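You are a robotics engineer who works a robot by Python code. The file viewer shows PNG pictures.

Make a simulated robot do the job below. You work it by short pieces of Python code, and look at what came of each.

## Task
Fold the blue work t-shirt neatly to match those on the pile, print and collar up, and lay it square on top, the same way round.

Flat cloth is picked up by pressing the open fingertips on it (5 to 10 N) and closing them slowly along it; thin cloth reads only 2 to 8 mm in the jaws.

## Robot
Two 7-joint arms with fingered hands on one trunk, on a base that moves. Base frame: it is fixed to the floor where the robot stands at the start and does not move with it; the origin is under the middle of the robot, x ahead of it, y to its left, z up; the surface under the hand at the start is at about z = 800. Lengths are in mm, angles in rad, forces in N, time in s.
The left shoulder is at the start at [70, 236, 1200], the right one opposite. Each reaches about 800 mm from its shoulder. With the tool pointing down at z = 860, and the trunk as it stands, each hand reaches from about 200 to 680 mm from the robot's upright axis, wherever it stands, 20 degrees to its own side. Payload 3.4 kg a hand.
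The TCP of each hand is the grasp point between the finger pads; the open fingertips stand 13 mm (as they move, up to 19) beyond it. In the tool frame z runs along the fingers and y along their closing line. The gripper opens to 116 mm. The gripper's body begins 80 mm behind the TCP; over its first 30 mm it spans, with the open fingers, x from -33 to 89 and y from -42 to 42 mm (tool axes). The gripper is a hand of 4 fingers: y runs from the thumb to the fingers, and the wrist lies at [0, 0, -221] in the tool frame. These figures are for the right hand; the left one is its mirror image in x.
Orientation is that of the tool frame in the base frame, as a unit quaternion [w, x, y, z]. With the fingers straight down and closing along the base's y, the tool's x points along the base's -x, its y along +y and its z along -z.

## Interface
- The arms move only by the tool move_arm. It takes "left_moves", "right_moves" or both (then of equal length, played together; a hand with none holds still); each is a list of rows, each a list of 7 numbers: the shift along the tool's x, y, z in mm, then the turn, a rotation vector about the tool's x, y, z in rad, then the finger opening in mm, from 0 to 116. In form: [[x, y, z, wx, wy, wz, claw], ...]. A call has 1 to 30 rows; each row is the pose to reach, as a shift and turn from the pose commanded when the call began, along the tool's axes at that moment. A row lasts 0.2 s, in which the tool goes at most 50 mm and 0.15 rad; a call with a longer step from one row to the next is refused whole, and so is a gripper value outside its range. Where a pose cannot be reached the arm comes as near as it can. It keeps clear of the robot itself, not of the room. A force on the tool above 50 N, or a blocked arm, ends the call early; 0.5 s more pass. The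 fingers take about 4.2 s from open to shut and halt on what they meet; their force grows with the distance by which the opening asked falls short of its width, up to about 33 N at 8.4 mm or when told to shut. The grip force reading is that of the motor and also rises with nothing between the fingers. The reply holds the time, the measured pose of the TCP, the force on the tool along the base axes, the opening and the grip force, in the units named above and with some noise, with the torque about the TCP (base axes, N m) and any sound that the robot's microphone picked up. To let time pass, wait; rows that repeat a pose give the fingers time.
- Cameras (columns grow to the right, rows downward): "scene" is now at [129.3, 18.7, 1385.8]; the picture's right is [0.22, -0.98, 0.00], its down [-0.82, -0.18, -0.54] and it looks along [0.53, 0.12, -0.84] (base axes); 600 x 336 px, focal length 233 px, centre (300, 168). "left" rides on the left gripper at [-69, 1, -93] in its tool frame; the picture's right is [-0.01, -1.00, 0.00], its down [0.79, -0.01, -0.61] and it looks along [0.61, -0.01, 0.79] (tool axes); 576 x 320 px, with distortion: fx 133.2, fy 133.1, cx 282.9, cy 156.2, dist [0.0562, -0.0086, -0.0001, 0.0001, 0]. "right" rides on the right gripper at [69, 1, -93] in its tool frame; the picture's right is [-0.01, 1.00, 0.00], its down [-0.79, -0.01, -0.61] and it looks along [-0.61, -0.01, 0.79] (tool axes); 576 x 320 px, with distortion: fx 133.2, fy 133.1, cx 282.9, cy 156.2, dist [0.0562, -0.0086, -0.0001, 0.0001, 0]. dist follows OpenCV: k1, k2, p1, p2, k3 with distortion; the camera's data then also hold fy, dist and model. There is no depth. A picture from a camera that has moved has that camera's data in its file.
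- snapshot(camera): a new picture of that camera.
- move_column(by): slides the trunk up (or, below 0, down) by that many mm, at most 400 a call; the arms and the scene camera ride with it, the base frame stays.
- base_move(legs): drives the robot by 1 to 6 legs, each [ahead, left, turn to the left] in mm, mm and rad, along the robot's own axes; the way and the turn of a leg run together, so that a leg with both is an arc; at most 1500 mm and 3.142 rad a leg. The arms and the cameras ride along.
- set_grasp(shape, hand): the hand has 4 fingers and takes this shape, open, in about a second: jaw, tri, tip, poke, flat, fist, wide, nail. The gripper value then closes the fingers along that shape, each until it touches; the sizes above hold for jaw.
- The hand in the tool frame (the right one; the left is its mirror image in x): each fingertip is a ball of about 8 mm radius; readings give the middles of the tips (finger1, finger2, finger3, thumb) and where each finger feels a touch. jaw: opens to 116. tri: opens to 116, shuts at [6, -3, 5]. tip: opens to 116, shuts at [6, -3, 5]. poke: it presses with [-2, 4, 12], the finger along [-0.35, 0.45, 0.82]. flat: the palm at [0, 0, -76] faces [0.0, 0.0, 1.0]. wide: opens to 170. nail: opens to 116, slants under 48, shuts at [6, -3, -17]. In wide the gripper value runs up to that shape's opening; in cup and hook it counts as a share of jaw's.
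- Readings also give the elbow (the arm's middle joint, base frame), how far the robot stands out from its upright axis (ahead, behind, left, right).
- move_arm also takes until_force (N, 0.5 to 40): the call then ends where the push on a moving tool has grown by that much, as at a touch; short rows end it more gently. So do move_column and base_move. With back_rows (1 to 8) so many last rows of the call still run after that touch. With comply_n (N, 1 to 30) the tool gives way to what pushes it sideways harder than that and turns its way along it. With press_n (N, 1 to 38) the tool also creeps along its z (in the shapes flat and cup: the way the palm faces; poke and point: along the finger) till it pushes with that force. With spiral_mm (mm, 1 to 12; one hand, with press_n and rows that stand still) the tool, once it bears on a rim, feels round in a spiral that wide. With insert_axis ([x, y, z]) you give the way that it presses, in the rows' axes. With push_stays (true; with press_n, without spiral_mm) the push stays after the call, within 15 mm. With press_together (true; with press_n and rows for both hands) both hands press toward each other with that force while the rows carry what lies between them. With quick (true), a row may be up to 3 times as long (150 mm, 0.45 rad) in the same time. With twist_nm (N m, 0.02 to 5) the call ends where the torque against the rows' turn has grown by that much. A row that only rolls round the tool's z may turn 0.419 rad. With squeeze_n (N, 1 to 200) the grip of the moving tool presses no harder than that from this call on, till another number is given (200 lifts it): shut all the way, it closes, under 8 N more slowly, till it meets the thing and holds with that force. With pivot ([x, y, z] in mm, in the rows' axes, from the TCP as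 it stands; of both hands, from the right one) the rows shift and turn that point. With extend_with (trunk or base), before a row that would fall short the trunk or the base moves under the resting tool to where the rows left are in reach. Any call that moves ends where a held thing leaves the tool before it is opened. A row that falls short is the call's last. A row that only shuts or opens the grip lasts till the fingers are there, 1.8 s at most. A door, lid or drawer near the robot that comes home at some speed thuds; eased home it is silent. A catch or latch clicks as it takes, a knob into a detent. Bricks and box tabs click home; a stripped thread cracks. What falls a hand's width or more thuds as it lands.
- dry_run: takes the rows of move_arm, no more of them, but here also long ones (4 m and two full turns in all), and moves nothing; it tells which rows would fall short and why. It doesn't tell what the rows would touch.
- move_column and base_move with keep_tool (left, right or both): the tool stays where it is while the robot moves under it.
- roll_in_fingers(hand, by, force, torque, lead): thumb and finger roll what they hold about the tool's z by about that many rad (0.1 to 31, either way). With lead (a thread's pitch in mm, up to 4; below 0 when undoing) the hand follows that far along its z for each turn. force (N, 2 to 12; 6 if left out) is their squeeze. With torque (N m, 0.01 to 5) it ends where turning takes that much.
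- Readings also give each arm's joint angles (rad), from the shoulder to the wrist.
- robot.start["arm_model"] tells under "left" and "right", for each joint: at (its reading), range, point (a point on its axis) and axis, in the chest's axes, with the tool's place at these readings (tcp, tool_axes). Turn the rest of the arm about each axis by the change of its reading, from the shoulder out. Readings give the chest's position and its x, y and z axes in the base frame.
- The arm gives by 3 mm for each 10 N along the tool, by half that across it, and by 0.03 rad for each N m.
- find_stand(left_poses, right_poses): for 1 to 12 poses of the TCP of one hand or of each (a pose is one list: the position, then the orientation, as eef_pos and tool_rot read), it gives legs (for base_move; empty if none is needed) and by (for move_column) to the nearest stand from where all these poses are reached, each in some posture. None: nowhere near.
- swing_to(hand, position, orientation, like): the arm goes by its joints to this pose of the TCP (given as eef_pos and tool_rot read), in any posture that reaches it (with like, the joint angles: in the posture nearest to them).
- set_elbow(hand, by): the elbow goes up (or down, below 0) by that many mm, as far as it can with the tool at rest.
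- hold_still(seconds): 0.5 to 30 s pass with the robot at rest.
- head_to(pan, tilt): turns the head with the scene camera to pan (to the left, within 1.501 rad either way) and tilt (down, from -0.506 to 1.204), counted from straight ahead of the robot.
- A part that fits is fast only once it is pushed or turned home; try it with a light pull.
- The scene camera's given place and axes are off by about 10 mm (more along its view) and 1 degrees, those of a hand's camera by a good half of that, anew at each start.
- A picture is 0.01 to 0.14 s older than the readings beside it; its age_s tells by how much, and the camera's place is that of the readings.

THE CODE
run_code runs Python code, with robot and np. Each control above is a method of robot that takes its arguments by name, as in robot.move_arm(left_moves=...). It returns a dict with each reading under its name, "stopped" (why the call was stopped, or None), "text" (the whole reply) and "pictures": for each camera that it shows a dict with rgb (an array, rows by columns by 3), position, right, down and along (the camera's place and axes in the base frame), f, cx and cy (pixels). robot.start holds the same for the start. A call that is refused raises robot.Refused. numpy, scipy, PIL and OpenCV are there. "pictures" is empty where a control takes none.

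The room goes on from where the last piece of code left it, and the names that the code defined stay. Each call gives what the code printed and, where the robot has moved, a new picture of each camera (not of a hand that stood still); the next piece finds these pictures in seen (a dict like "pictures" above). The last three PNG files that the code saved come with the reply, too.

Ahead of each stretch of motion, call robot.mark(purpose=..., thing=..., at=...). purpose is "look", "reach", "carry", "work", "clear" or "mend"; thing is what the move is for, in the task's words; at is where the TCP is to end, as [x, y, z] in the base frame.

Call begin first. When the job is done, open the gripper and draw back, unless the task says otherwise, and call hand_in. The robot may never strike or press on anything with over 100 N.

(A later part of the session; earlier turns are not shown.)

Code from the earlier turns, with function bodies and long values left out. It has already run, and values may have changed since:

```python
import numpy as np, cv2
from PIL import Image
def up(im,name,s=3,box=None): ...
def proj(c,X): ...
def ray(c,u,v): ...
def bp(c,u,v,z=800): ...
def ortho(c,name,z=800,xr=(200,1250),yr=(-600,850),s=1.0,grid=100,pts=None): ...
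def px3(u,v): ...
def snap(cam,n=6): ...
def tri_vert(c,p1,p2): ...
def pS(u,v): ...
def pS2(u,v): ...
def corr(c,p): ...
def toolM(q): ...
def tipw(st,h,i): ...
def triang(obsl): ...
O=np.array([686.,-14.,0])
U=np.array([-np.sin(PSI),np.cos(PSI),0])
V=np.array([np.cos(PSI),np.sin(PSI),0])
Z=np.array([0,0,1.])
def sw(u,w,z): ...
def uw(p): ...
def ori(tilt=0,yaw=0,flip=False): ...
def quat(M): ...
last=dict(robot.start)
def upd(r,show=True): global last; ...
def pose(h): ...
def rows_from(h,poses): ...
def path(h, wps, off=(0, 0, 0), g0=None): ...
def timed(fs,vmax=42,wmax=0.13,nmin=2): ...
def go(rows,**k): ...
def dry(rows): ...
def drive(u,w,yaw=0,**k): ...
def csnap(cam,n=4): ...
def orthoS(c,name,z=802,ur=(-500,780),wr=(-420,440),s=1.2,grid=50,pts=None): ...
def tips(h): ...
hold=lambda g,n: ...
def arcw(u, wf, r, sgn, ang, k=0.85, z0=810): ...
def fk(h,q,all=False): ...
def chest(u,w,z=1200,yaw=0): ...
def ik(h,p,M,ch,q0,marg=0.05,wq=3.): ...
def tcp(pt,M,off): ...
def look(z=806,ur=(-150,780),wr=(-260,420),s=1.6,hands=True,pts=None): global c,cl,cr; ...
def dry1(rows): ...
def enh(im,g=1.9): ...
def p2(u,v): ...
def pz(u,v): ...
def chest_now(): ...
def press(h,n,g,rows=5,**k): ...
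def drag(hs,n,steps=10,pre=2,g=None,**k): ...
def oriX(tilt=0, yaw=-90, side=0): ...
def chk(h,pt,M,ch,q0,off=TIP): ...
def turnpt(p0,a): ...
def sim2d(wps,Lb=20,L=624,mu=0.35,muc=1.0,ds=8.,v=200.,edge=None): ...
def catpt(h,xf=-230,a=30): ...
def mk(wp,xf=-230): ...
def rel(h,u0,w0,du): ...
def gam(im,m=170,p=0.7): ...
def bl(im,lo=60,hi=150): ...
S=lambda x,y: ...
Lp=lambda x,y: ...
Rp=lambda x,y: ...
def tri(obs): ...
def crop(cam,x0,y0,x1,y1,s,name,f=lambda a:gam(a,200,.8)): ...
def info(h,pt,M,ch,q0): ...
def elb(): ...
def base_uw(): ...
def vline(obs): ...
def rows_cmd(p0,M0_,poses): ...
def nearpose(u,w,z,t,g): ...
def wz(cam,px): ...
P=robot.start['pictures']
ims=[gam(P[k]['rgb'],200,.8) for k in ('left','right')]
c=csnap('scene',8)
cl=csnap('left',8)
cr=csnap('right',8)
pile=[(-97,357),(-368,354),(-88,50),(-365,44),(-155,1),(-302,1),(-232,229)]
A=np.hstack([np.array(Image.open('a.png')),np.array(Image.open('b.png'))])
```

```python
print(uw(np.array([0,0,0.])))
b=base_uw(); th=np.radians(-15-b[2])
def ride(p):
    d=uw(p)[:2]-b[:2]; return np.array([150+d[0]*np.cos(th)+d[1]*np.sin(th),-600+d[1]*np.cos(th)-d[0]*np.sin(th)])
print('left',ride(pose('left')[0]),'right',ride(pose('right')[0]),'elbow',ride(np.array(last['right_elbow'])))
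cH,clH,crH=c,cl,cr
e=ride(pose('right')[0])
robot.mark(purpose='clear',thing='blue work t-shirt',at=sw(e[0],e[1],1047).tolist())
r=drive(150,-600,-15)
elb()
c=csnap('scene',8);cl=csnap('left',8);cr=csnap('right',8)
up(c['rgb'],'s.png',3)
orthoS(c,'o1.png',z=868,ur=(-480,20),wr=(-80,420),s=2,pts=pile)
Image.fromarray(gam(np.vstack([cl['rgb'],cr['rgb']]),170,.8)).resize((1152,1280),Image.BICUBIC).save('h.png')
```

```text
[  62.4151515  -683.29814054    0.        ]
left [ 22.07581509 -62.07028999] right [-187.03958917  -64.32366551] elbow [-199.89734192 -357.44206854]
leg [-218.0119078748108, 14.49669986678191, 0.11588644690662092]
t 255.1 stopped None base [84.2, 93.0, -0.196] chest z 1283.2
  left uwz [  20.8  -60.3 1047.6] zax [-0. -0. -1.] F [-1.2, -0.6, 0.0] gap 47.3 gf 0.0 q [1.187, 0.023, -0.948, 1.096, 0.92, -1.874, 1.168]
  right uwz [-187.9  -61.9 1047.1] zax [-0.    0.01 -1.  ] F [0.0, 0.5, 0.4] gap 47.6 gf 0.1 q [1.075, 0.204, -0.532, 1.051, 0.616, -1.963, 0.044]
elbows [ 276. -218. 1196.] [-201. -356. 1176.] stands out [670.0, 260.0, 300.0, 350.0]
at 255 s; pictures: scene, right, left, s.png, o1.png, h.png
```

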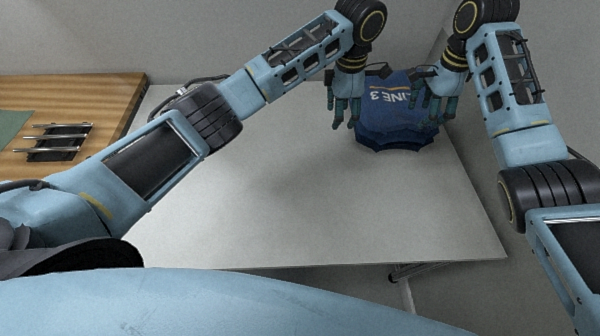

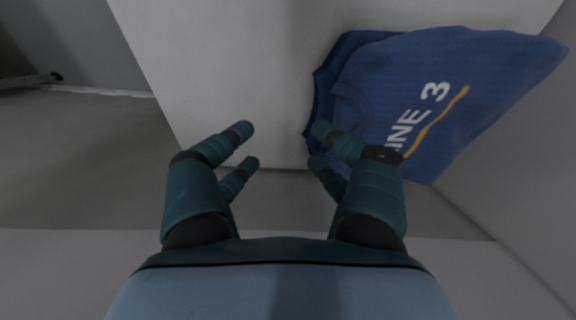

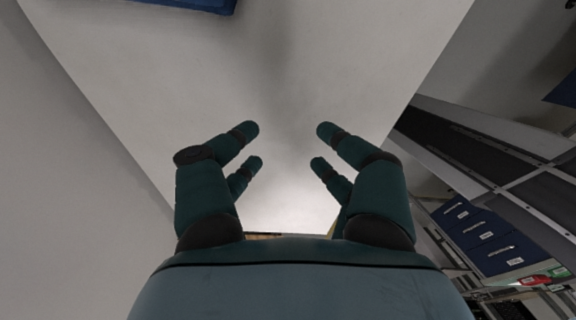

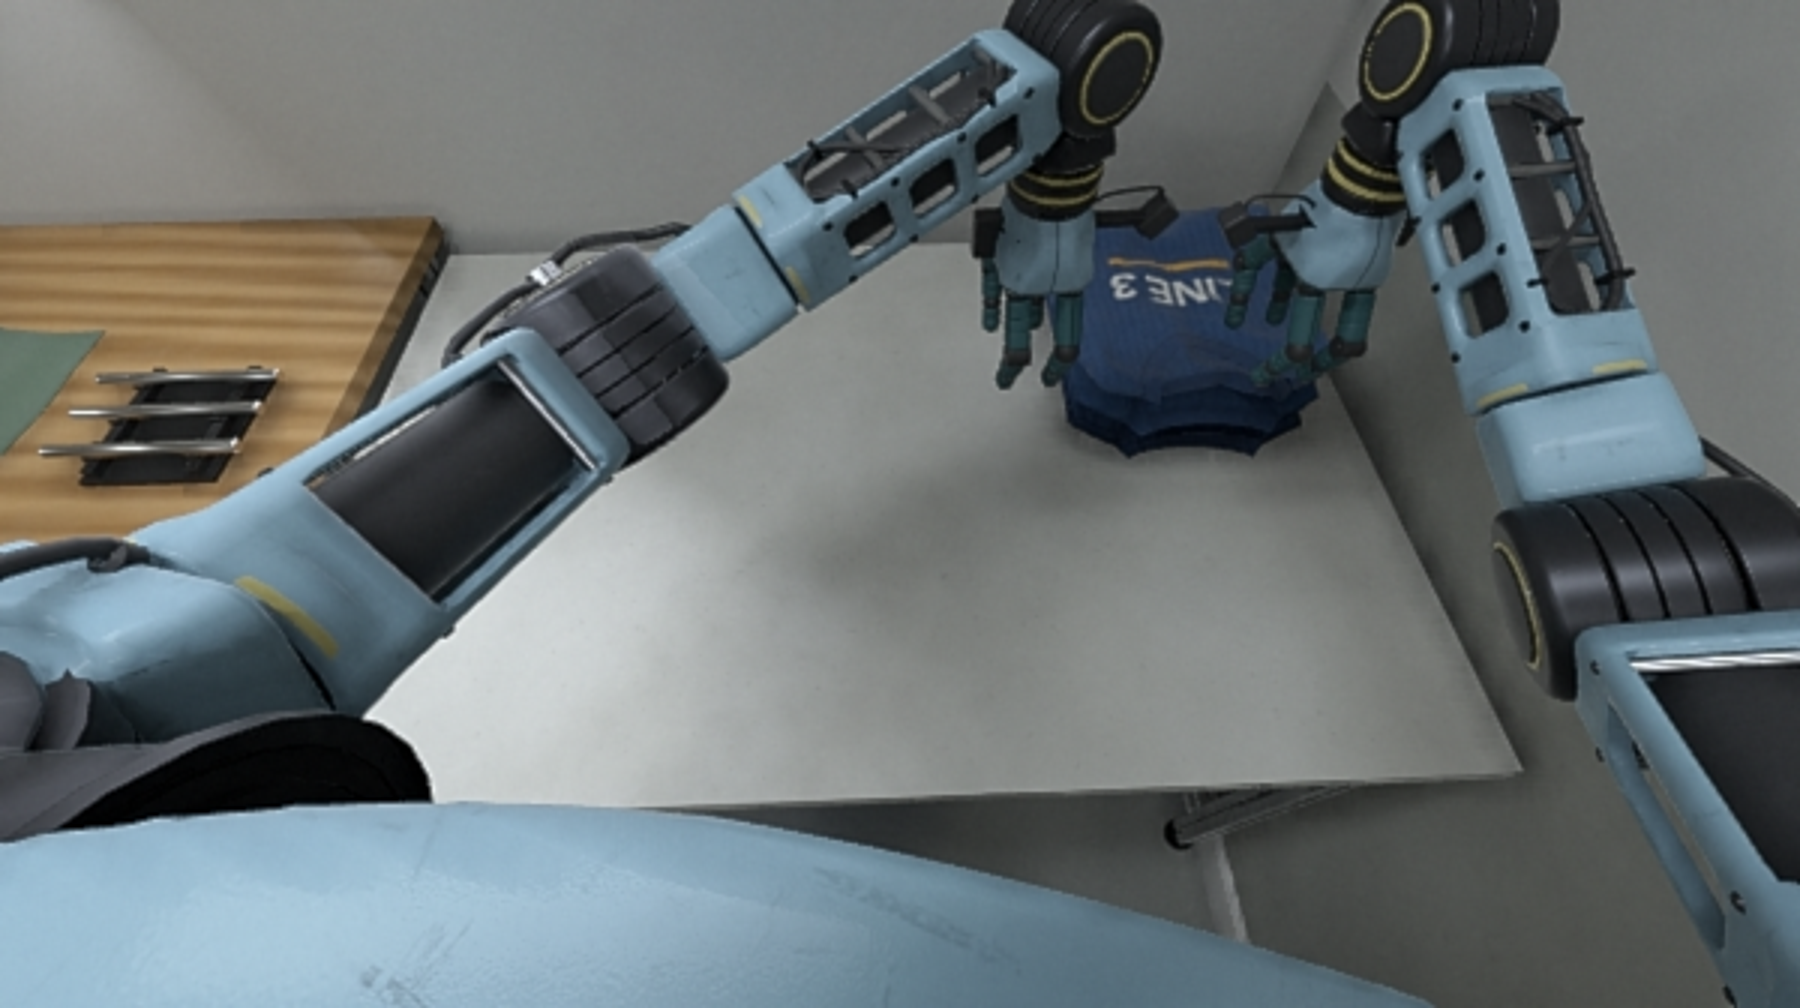

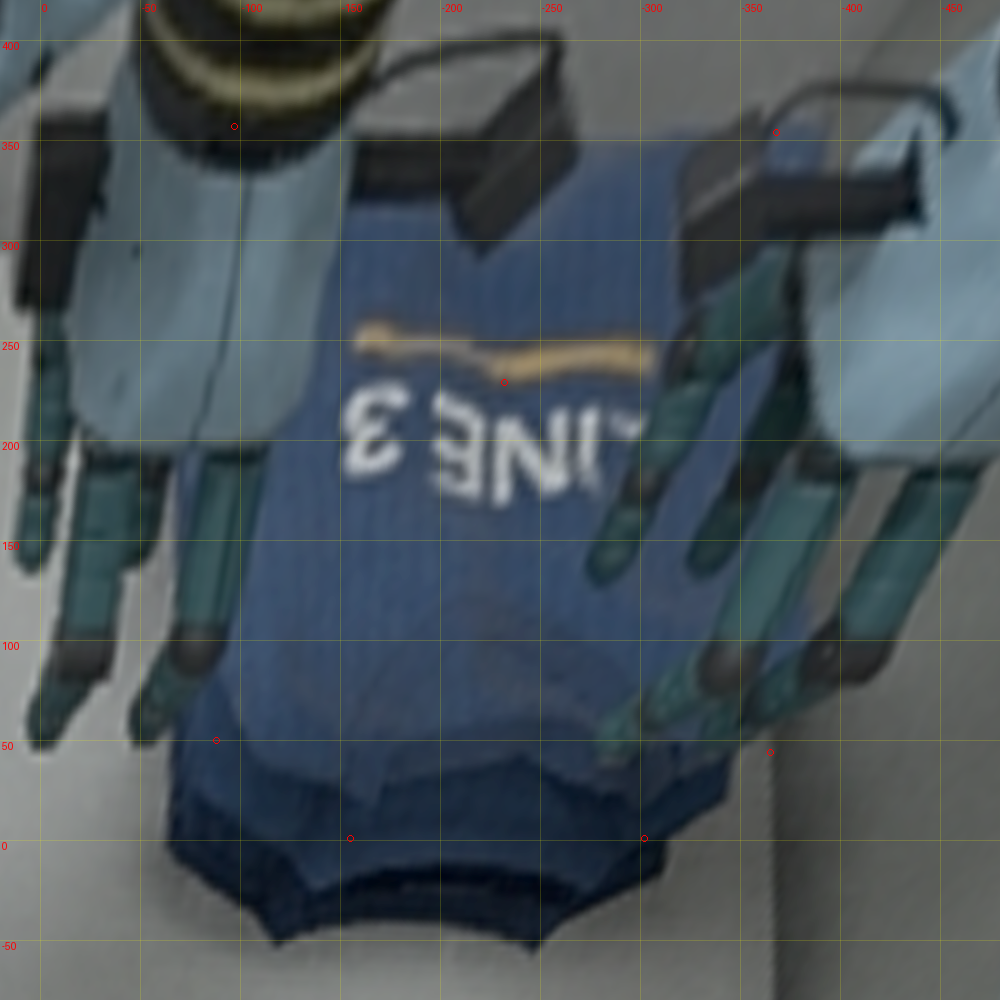

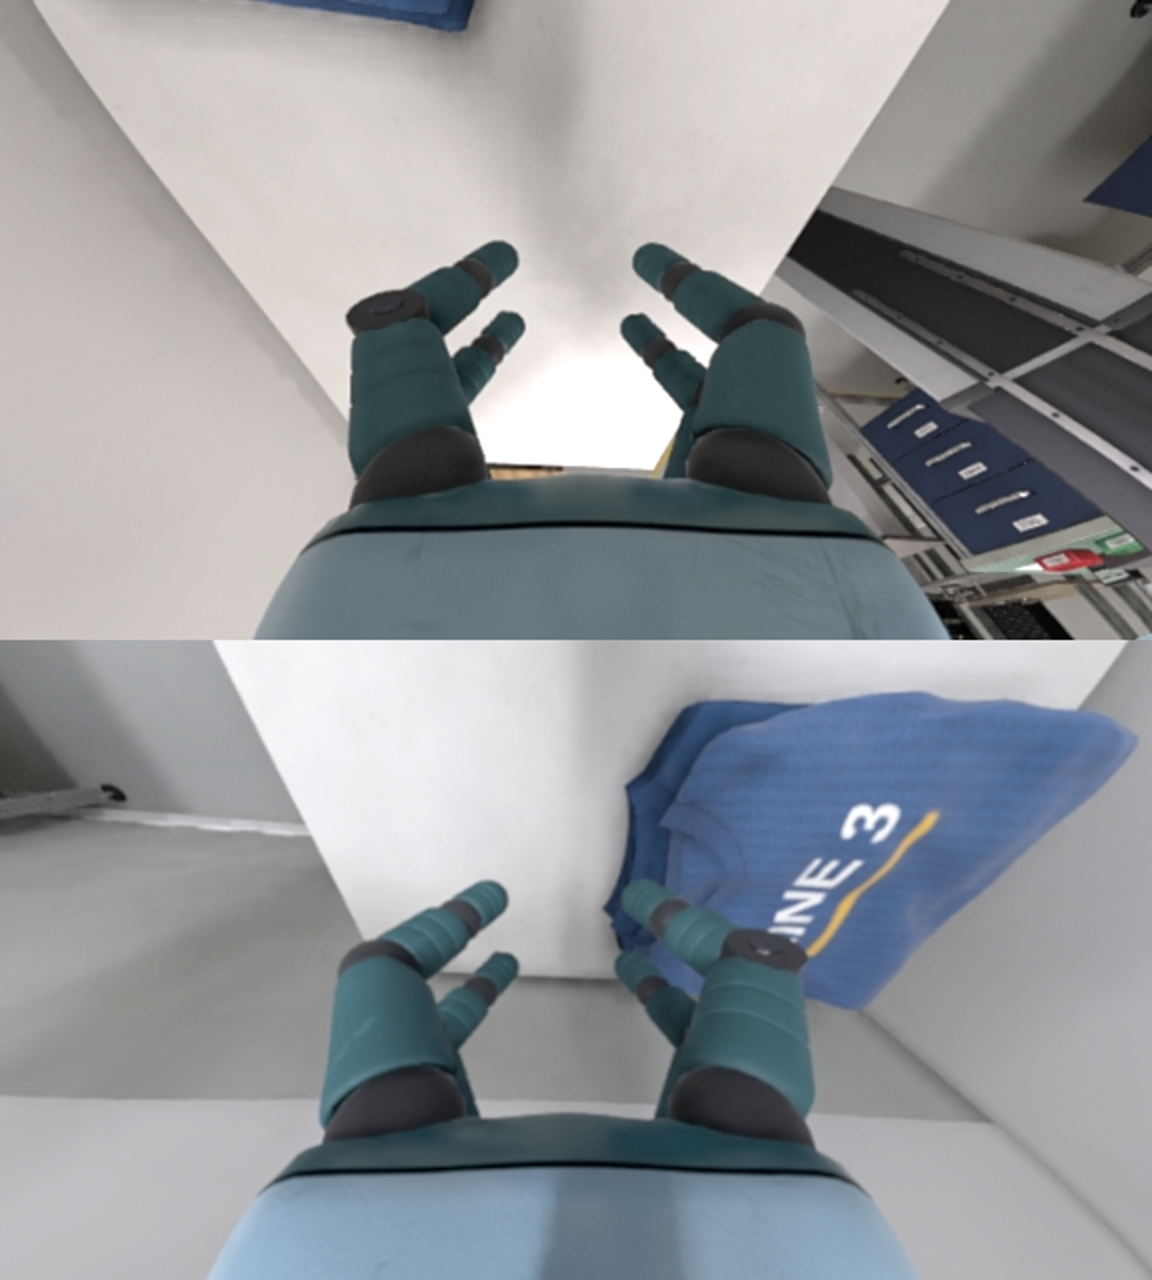

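```python
def ortho_raw(cam,z,us,ws):
    Wg,Ug=np.meshgrid(ws,us,indexing='ij'); X=O+Ug[...,None]*U+Wg[...,None]*V+z*Z
    uv=proj(cam,X).astype(np.float32); im=cv2.remap(cam['rgb'].astype(np.float32),uv[...,0],uv[...,1],cv2.INTER_CUBIC)
    return im
us=np.arange(-60,-410,-1.);ws=np.arange(390,-20,-1.)
def feat(im):
    g=np.log(im.mean(2).clip(5)); return cv2.GaussianBlur(g,(0,0),1.5)-cv2.GaussianBlur(g,(0,0),7)
def sweep(A,B,pts,r=16):
    zs=np.arange(845,915,1.5); S=[]
    for z in zs:
        a=feat(ortho_raw(A,z,us,ws));b=feat(ortho_raw(B,z,us,ws)); s=[]
        for u,w in pts:
            i=int(390-w);j=int(-60-u); x=a[i-r:i+r,j-r:j+r].ravel();y=b[i-r:i+r,j-r:j+r].ravel(); s.append(np.corrcoef(x,y)[0,1])
        S.append(s)
    S=np.array(S); return [(p,float(zs[S[:,k].argmax()]),round(float(S[:,k].max()),2)) for k,p in enumerate(pts)]
for x in sweep(clH,cr,[(-160,238),(-200,236),(-160,190),(-205,190),(-170,40),(-190,95),(-115,340),(-200,340),(-100,280),(-100,200)]): print('L',x)
for x in sweep(crH,cr,[(-250,238),(-290,238),(-245,192),(-300,340),(-365,340),(-240,110)]): print('R',x)
orthoS(cr,'o1.png',z=875,ur=(-440,-20),wr=(-60,420),s=2,pts=pile)
```

```text
L ((-160, 238), 890.0, 0.96)
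L ((-200, 236), 887.0, 0.91)
L ((-160, 190), 891.5, 0.93)
L ((-205, 190), 881.0, 0.85)
L ((-170, 40), 869.0, 0.71)
L ((-190, 95), 879.5, 0.8)
L ((-115, 340), 845.0, 0.44)
L ((-200, 340), 879.5, 0.88)
L ((-100, 280), 897.5, 0.74)
L ((-100, 200), 873.5, 0.52)
R ((-250, 238), 875.0, 0.94)
R ((-290, 238), 878.0, 0.89)
R ((-245, 192), 873.5, 0.85)
R ((-300, 340), 873.5, 0.24)
R ((-365, 340), 881.0, 0.48)
R ((-240, 110), 867.5, 0.79)
at 255 s; pictures: o1.png
```

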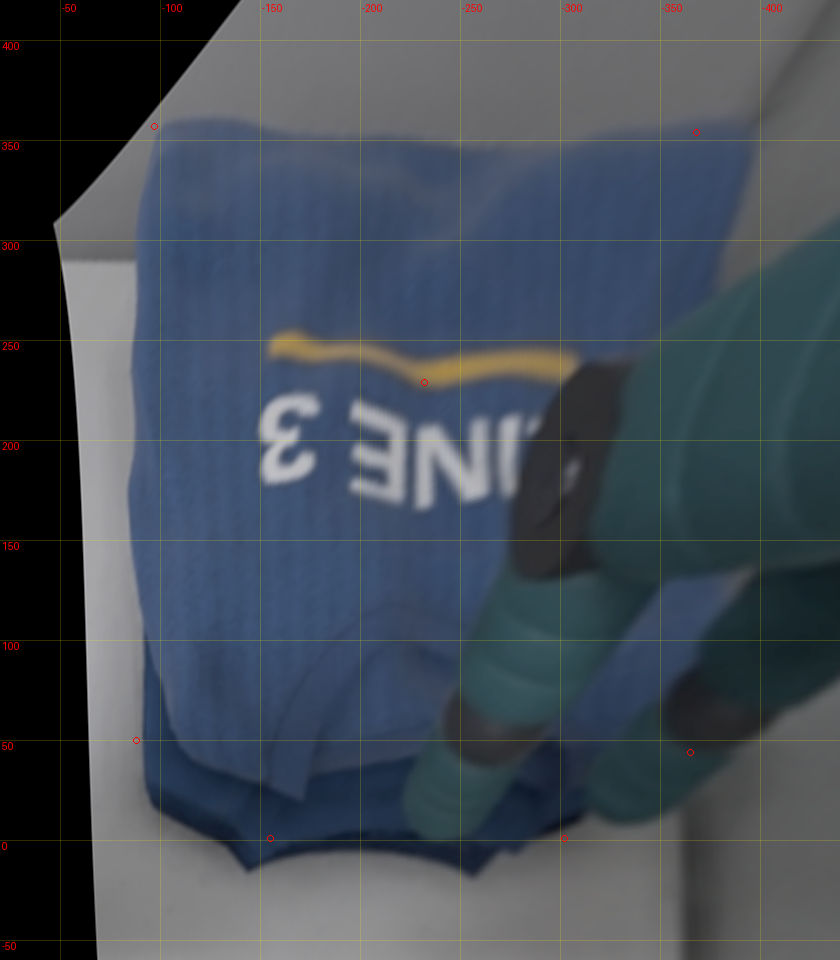

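```python
rows={}
tg={'left':(110,-110,-20),'right':(10,-120,-20)}
n=10; wgt=np.sin(np.pi*(np.arange(n)+.5)/n); s=np.cumsum(wgt)/wgt.sum()
for h,d in tg.items():
    p,M=pose(h); D=d[0]*U+d[1]*V+d[2]*Z
    rows[h+'_moves']=rows_from(h,[(p+D*x,M,100) for x in s])
    print(h,info(h,p+D+M@np.array([0,0,13.]),M,chest_now(),np.array(last[h+'_joint angles']))[1])
d=robot.dry_run(**rows); print(d['text'][:400])
```

```text
left e0 d372 q[ 0.9  0.5 -1.   2.   1.1 -2.   1.5] elbow[ 411. -236. 1139.] worst u 81
right e0 d413 q[ 0.8  0.6 -0.7  1.8  1.  -2.   0.4] elbow[-291. -447. 1140.] worst u -335
every row is in reach
left fingertips at the last pose, as now bent (base frame): [[540.0, 90.0, 1023.0], [535.0, 128.0, 1023.0], [471.0, 119.0, 1024.0], [476.0, 83.0, 1023.0]]
right fingertips at the last pose, as now bent (base frame): [[544.0, -180.0, 1024.0], [550.0, -218.0, 1023.0], [487.0, -227.0, 1024.0], [481.0, -189.0, 1023.0]]
at 255 s; pictures: scene
```

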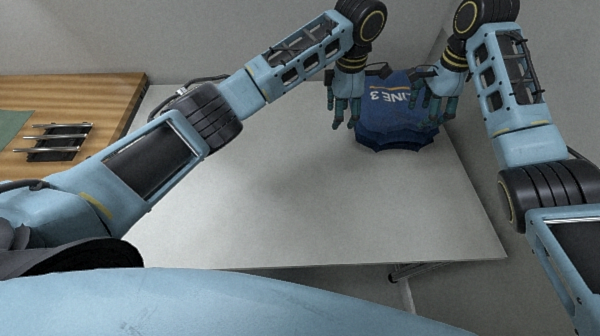

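```python
robot.mark(purpose='clear',thing='blue work t-shirt',at=(pose('right')[0]+10*U-120*V-20*Z).tolist())
r=go(rows); elb()
c=csnap('scene',8); up(c['rgb'],'s.png',3)
crop(c,335,55,465,165,8,'c1.png')
orthoS(c,'o1.png',z=875,ur=(-480,20),wr=(-80,420),s=2,pts=pile)
```

```text
t 257.5 stopped None base [84.2, 93.0, -0.196] chest z 1283.7
  left uwz [ 131.3 -170.9 1028.1] zax [ 0. -0. -1.] F [-1.2, -0.6, -0.3] gap 99.8 gf 0.1 q [1.171, 0.609, -1.248, 1.96, 1.293, -1.763, 1.593]
  right uwz [-176.5 -182.8 1027.9] zax [-0.    0.01 -1.  ] F [0.7, 0.2, -0.2] gap 100.1 gf 0.1 q [0.86, 0.681, -0.759, 1.773, 1.077, -1.939, 0.45]
elbows [ 431. -214. 1199.] [-296. -449. 1153.] stands out [560.0, 260.0, 440.0, 470.0]
at 257 s; pictures: scene, right, left, s.png, c1.png, o1.png
```

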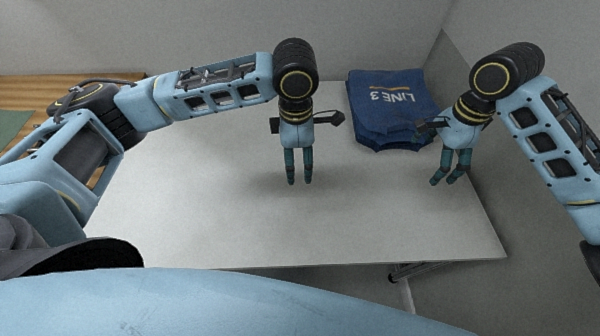

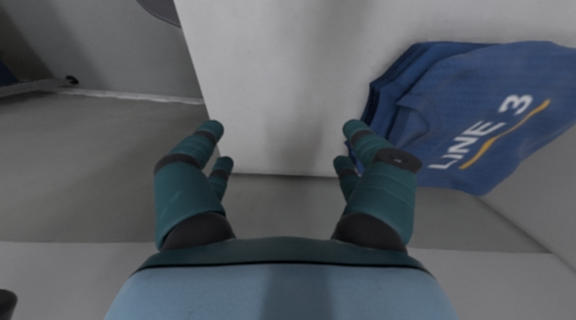

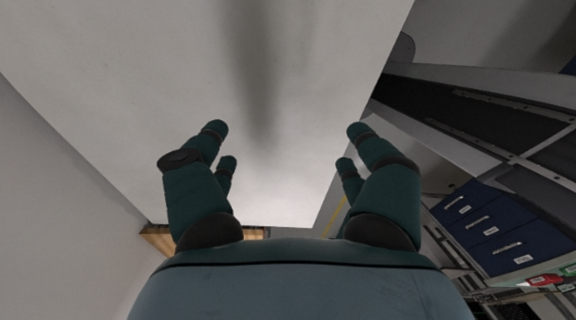

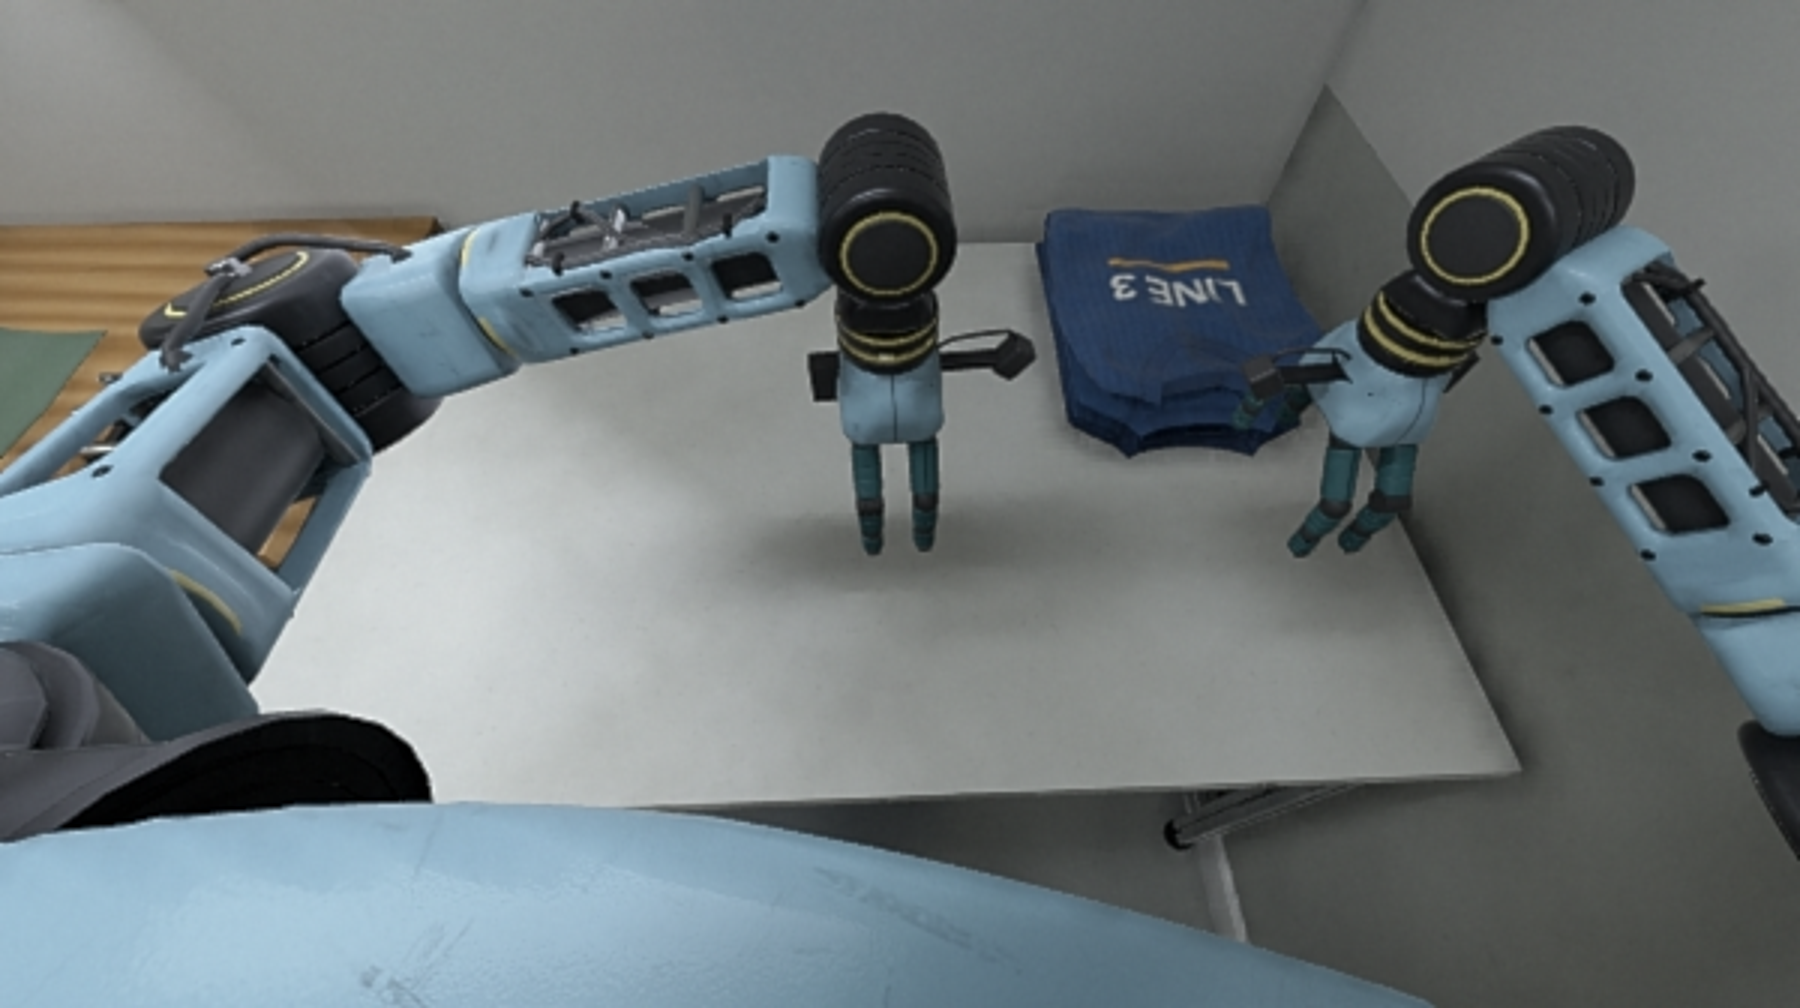

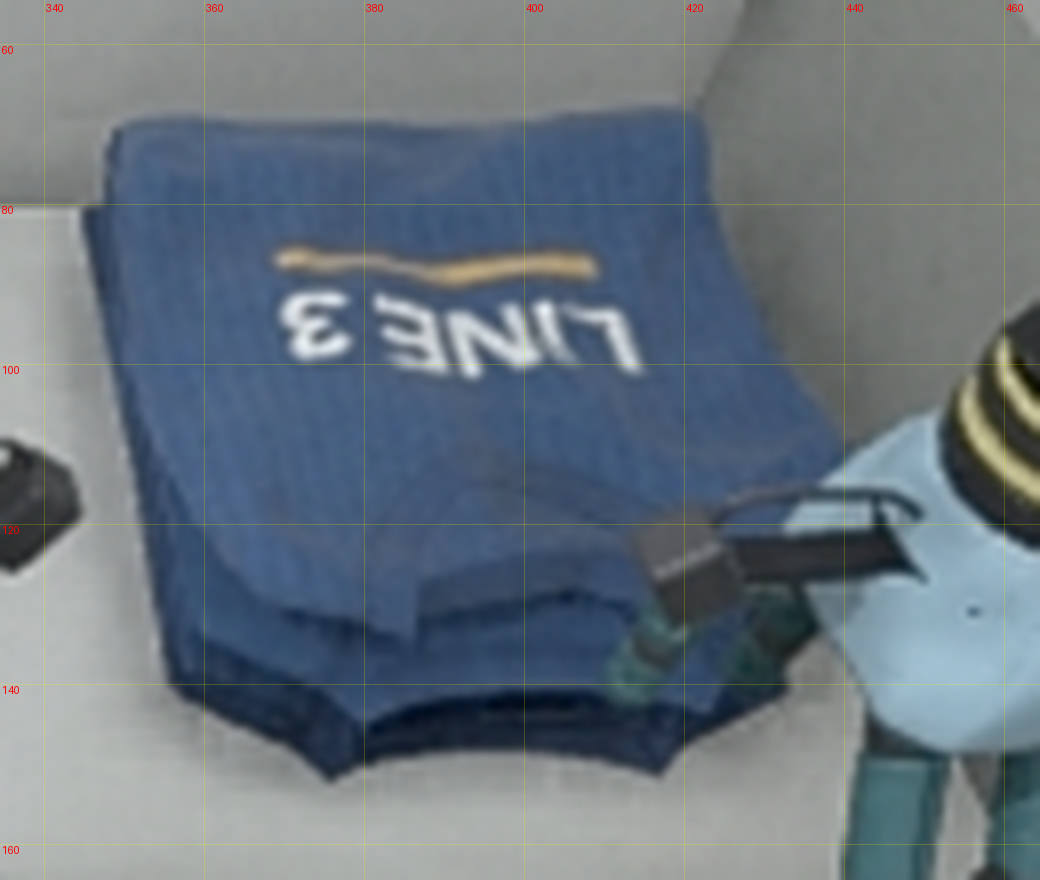

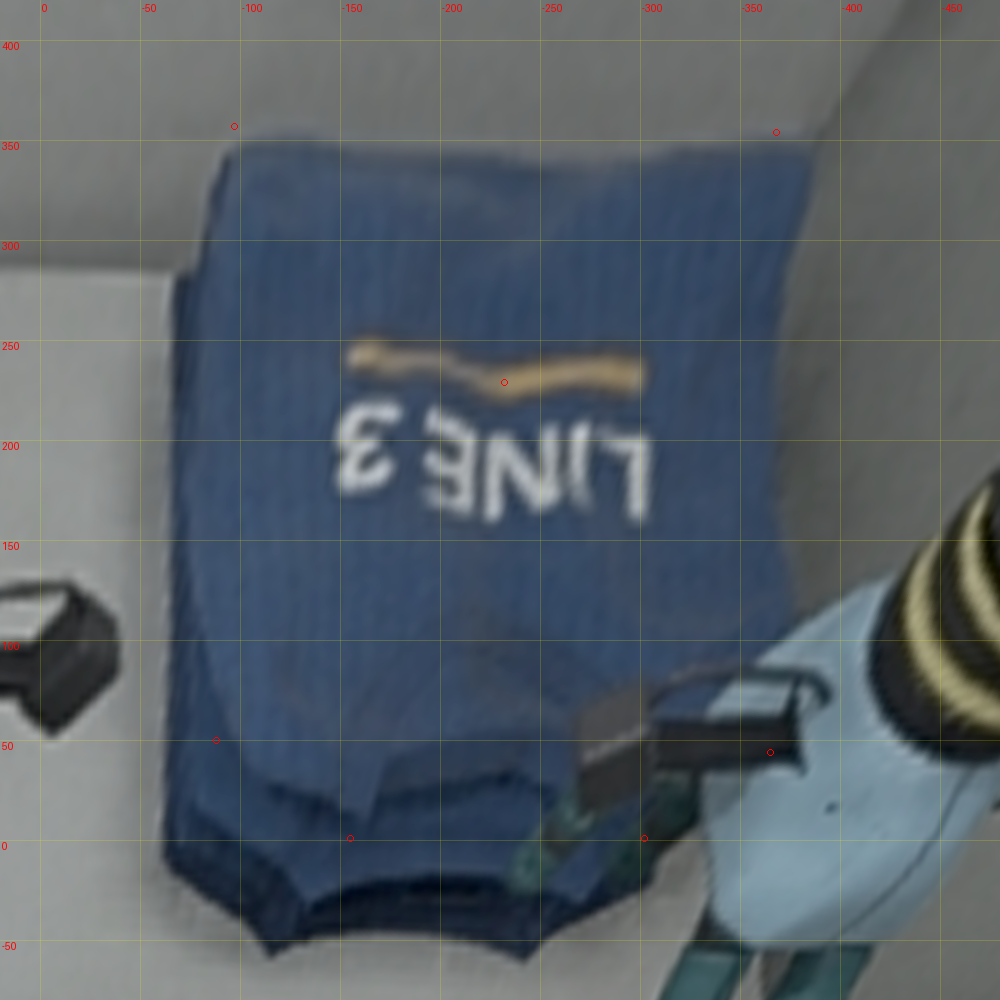

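Request:
hand_in()

```text
Handed in.
```

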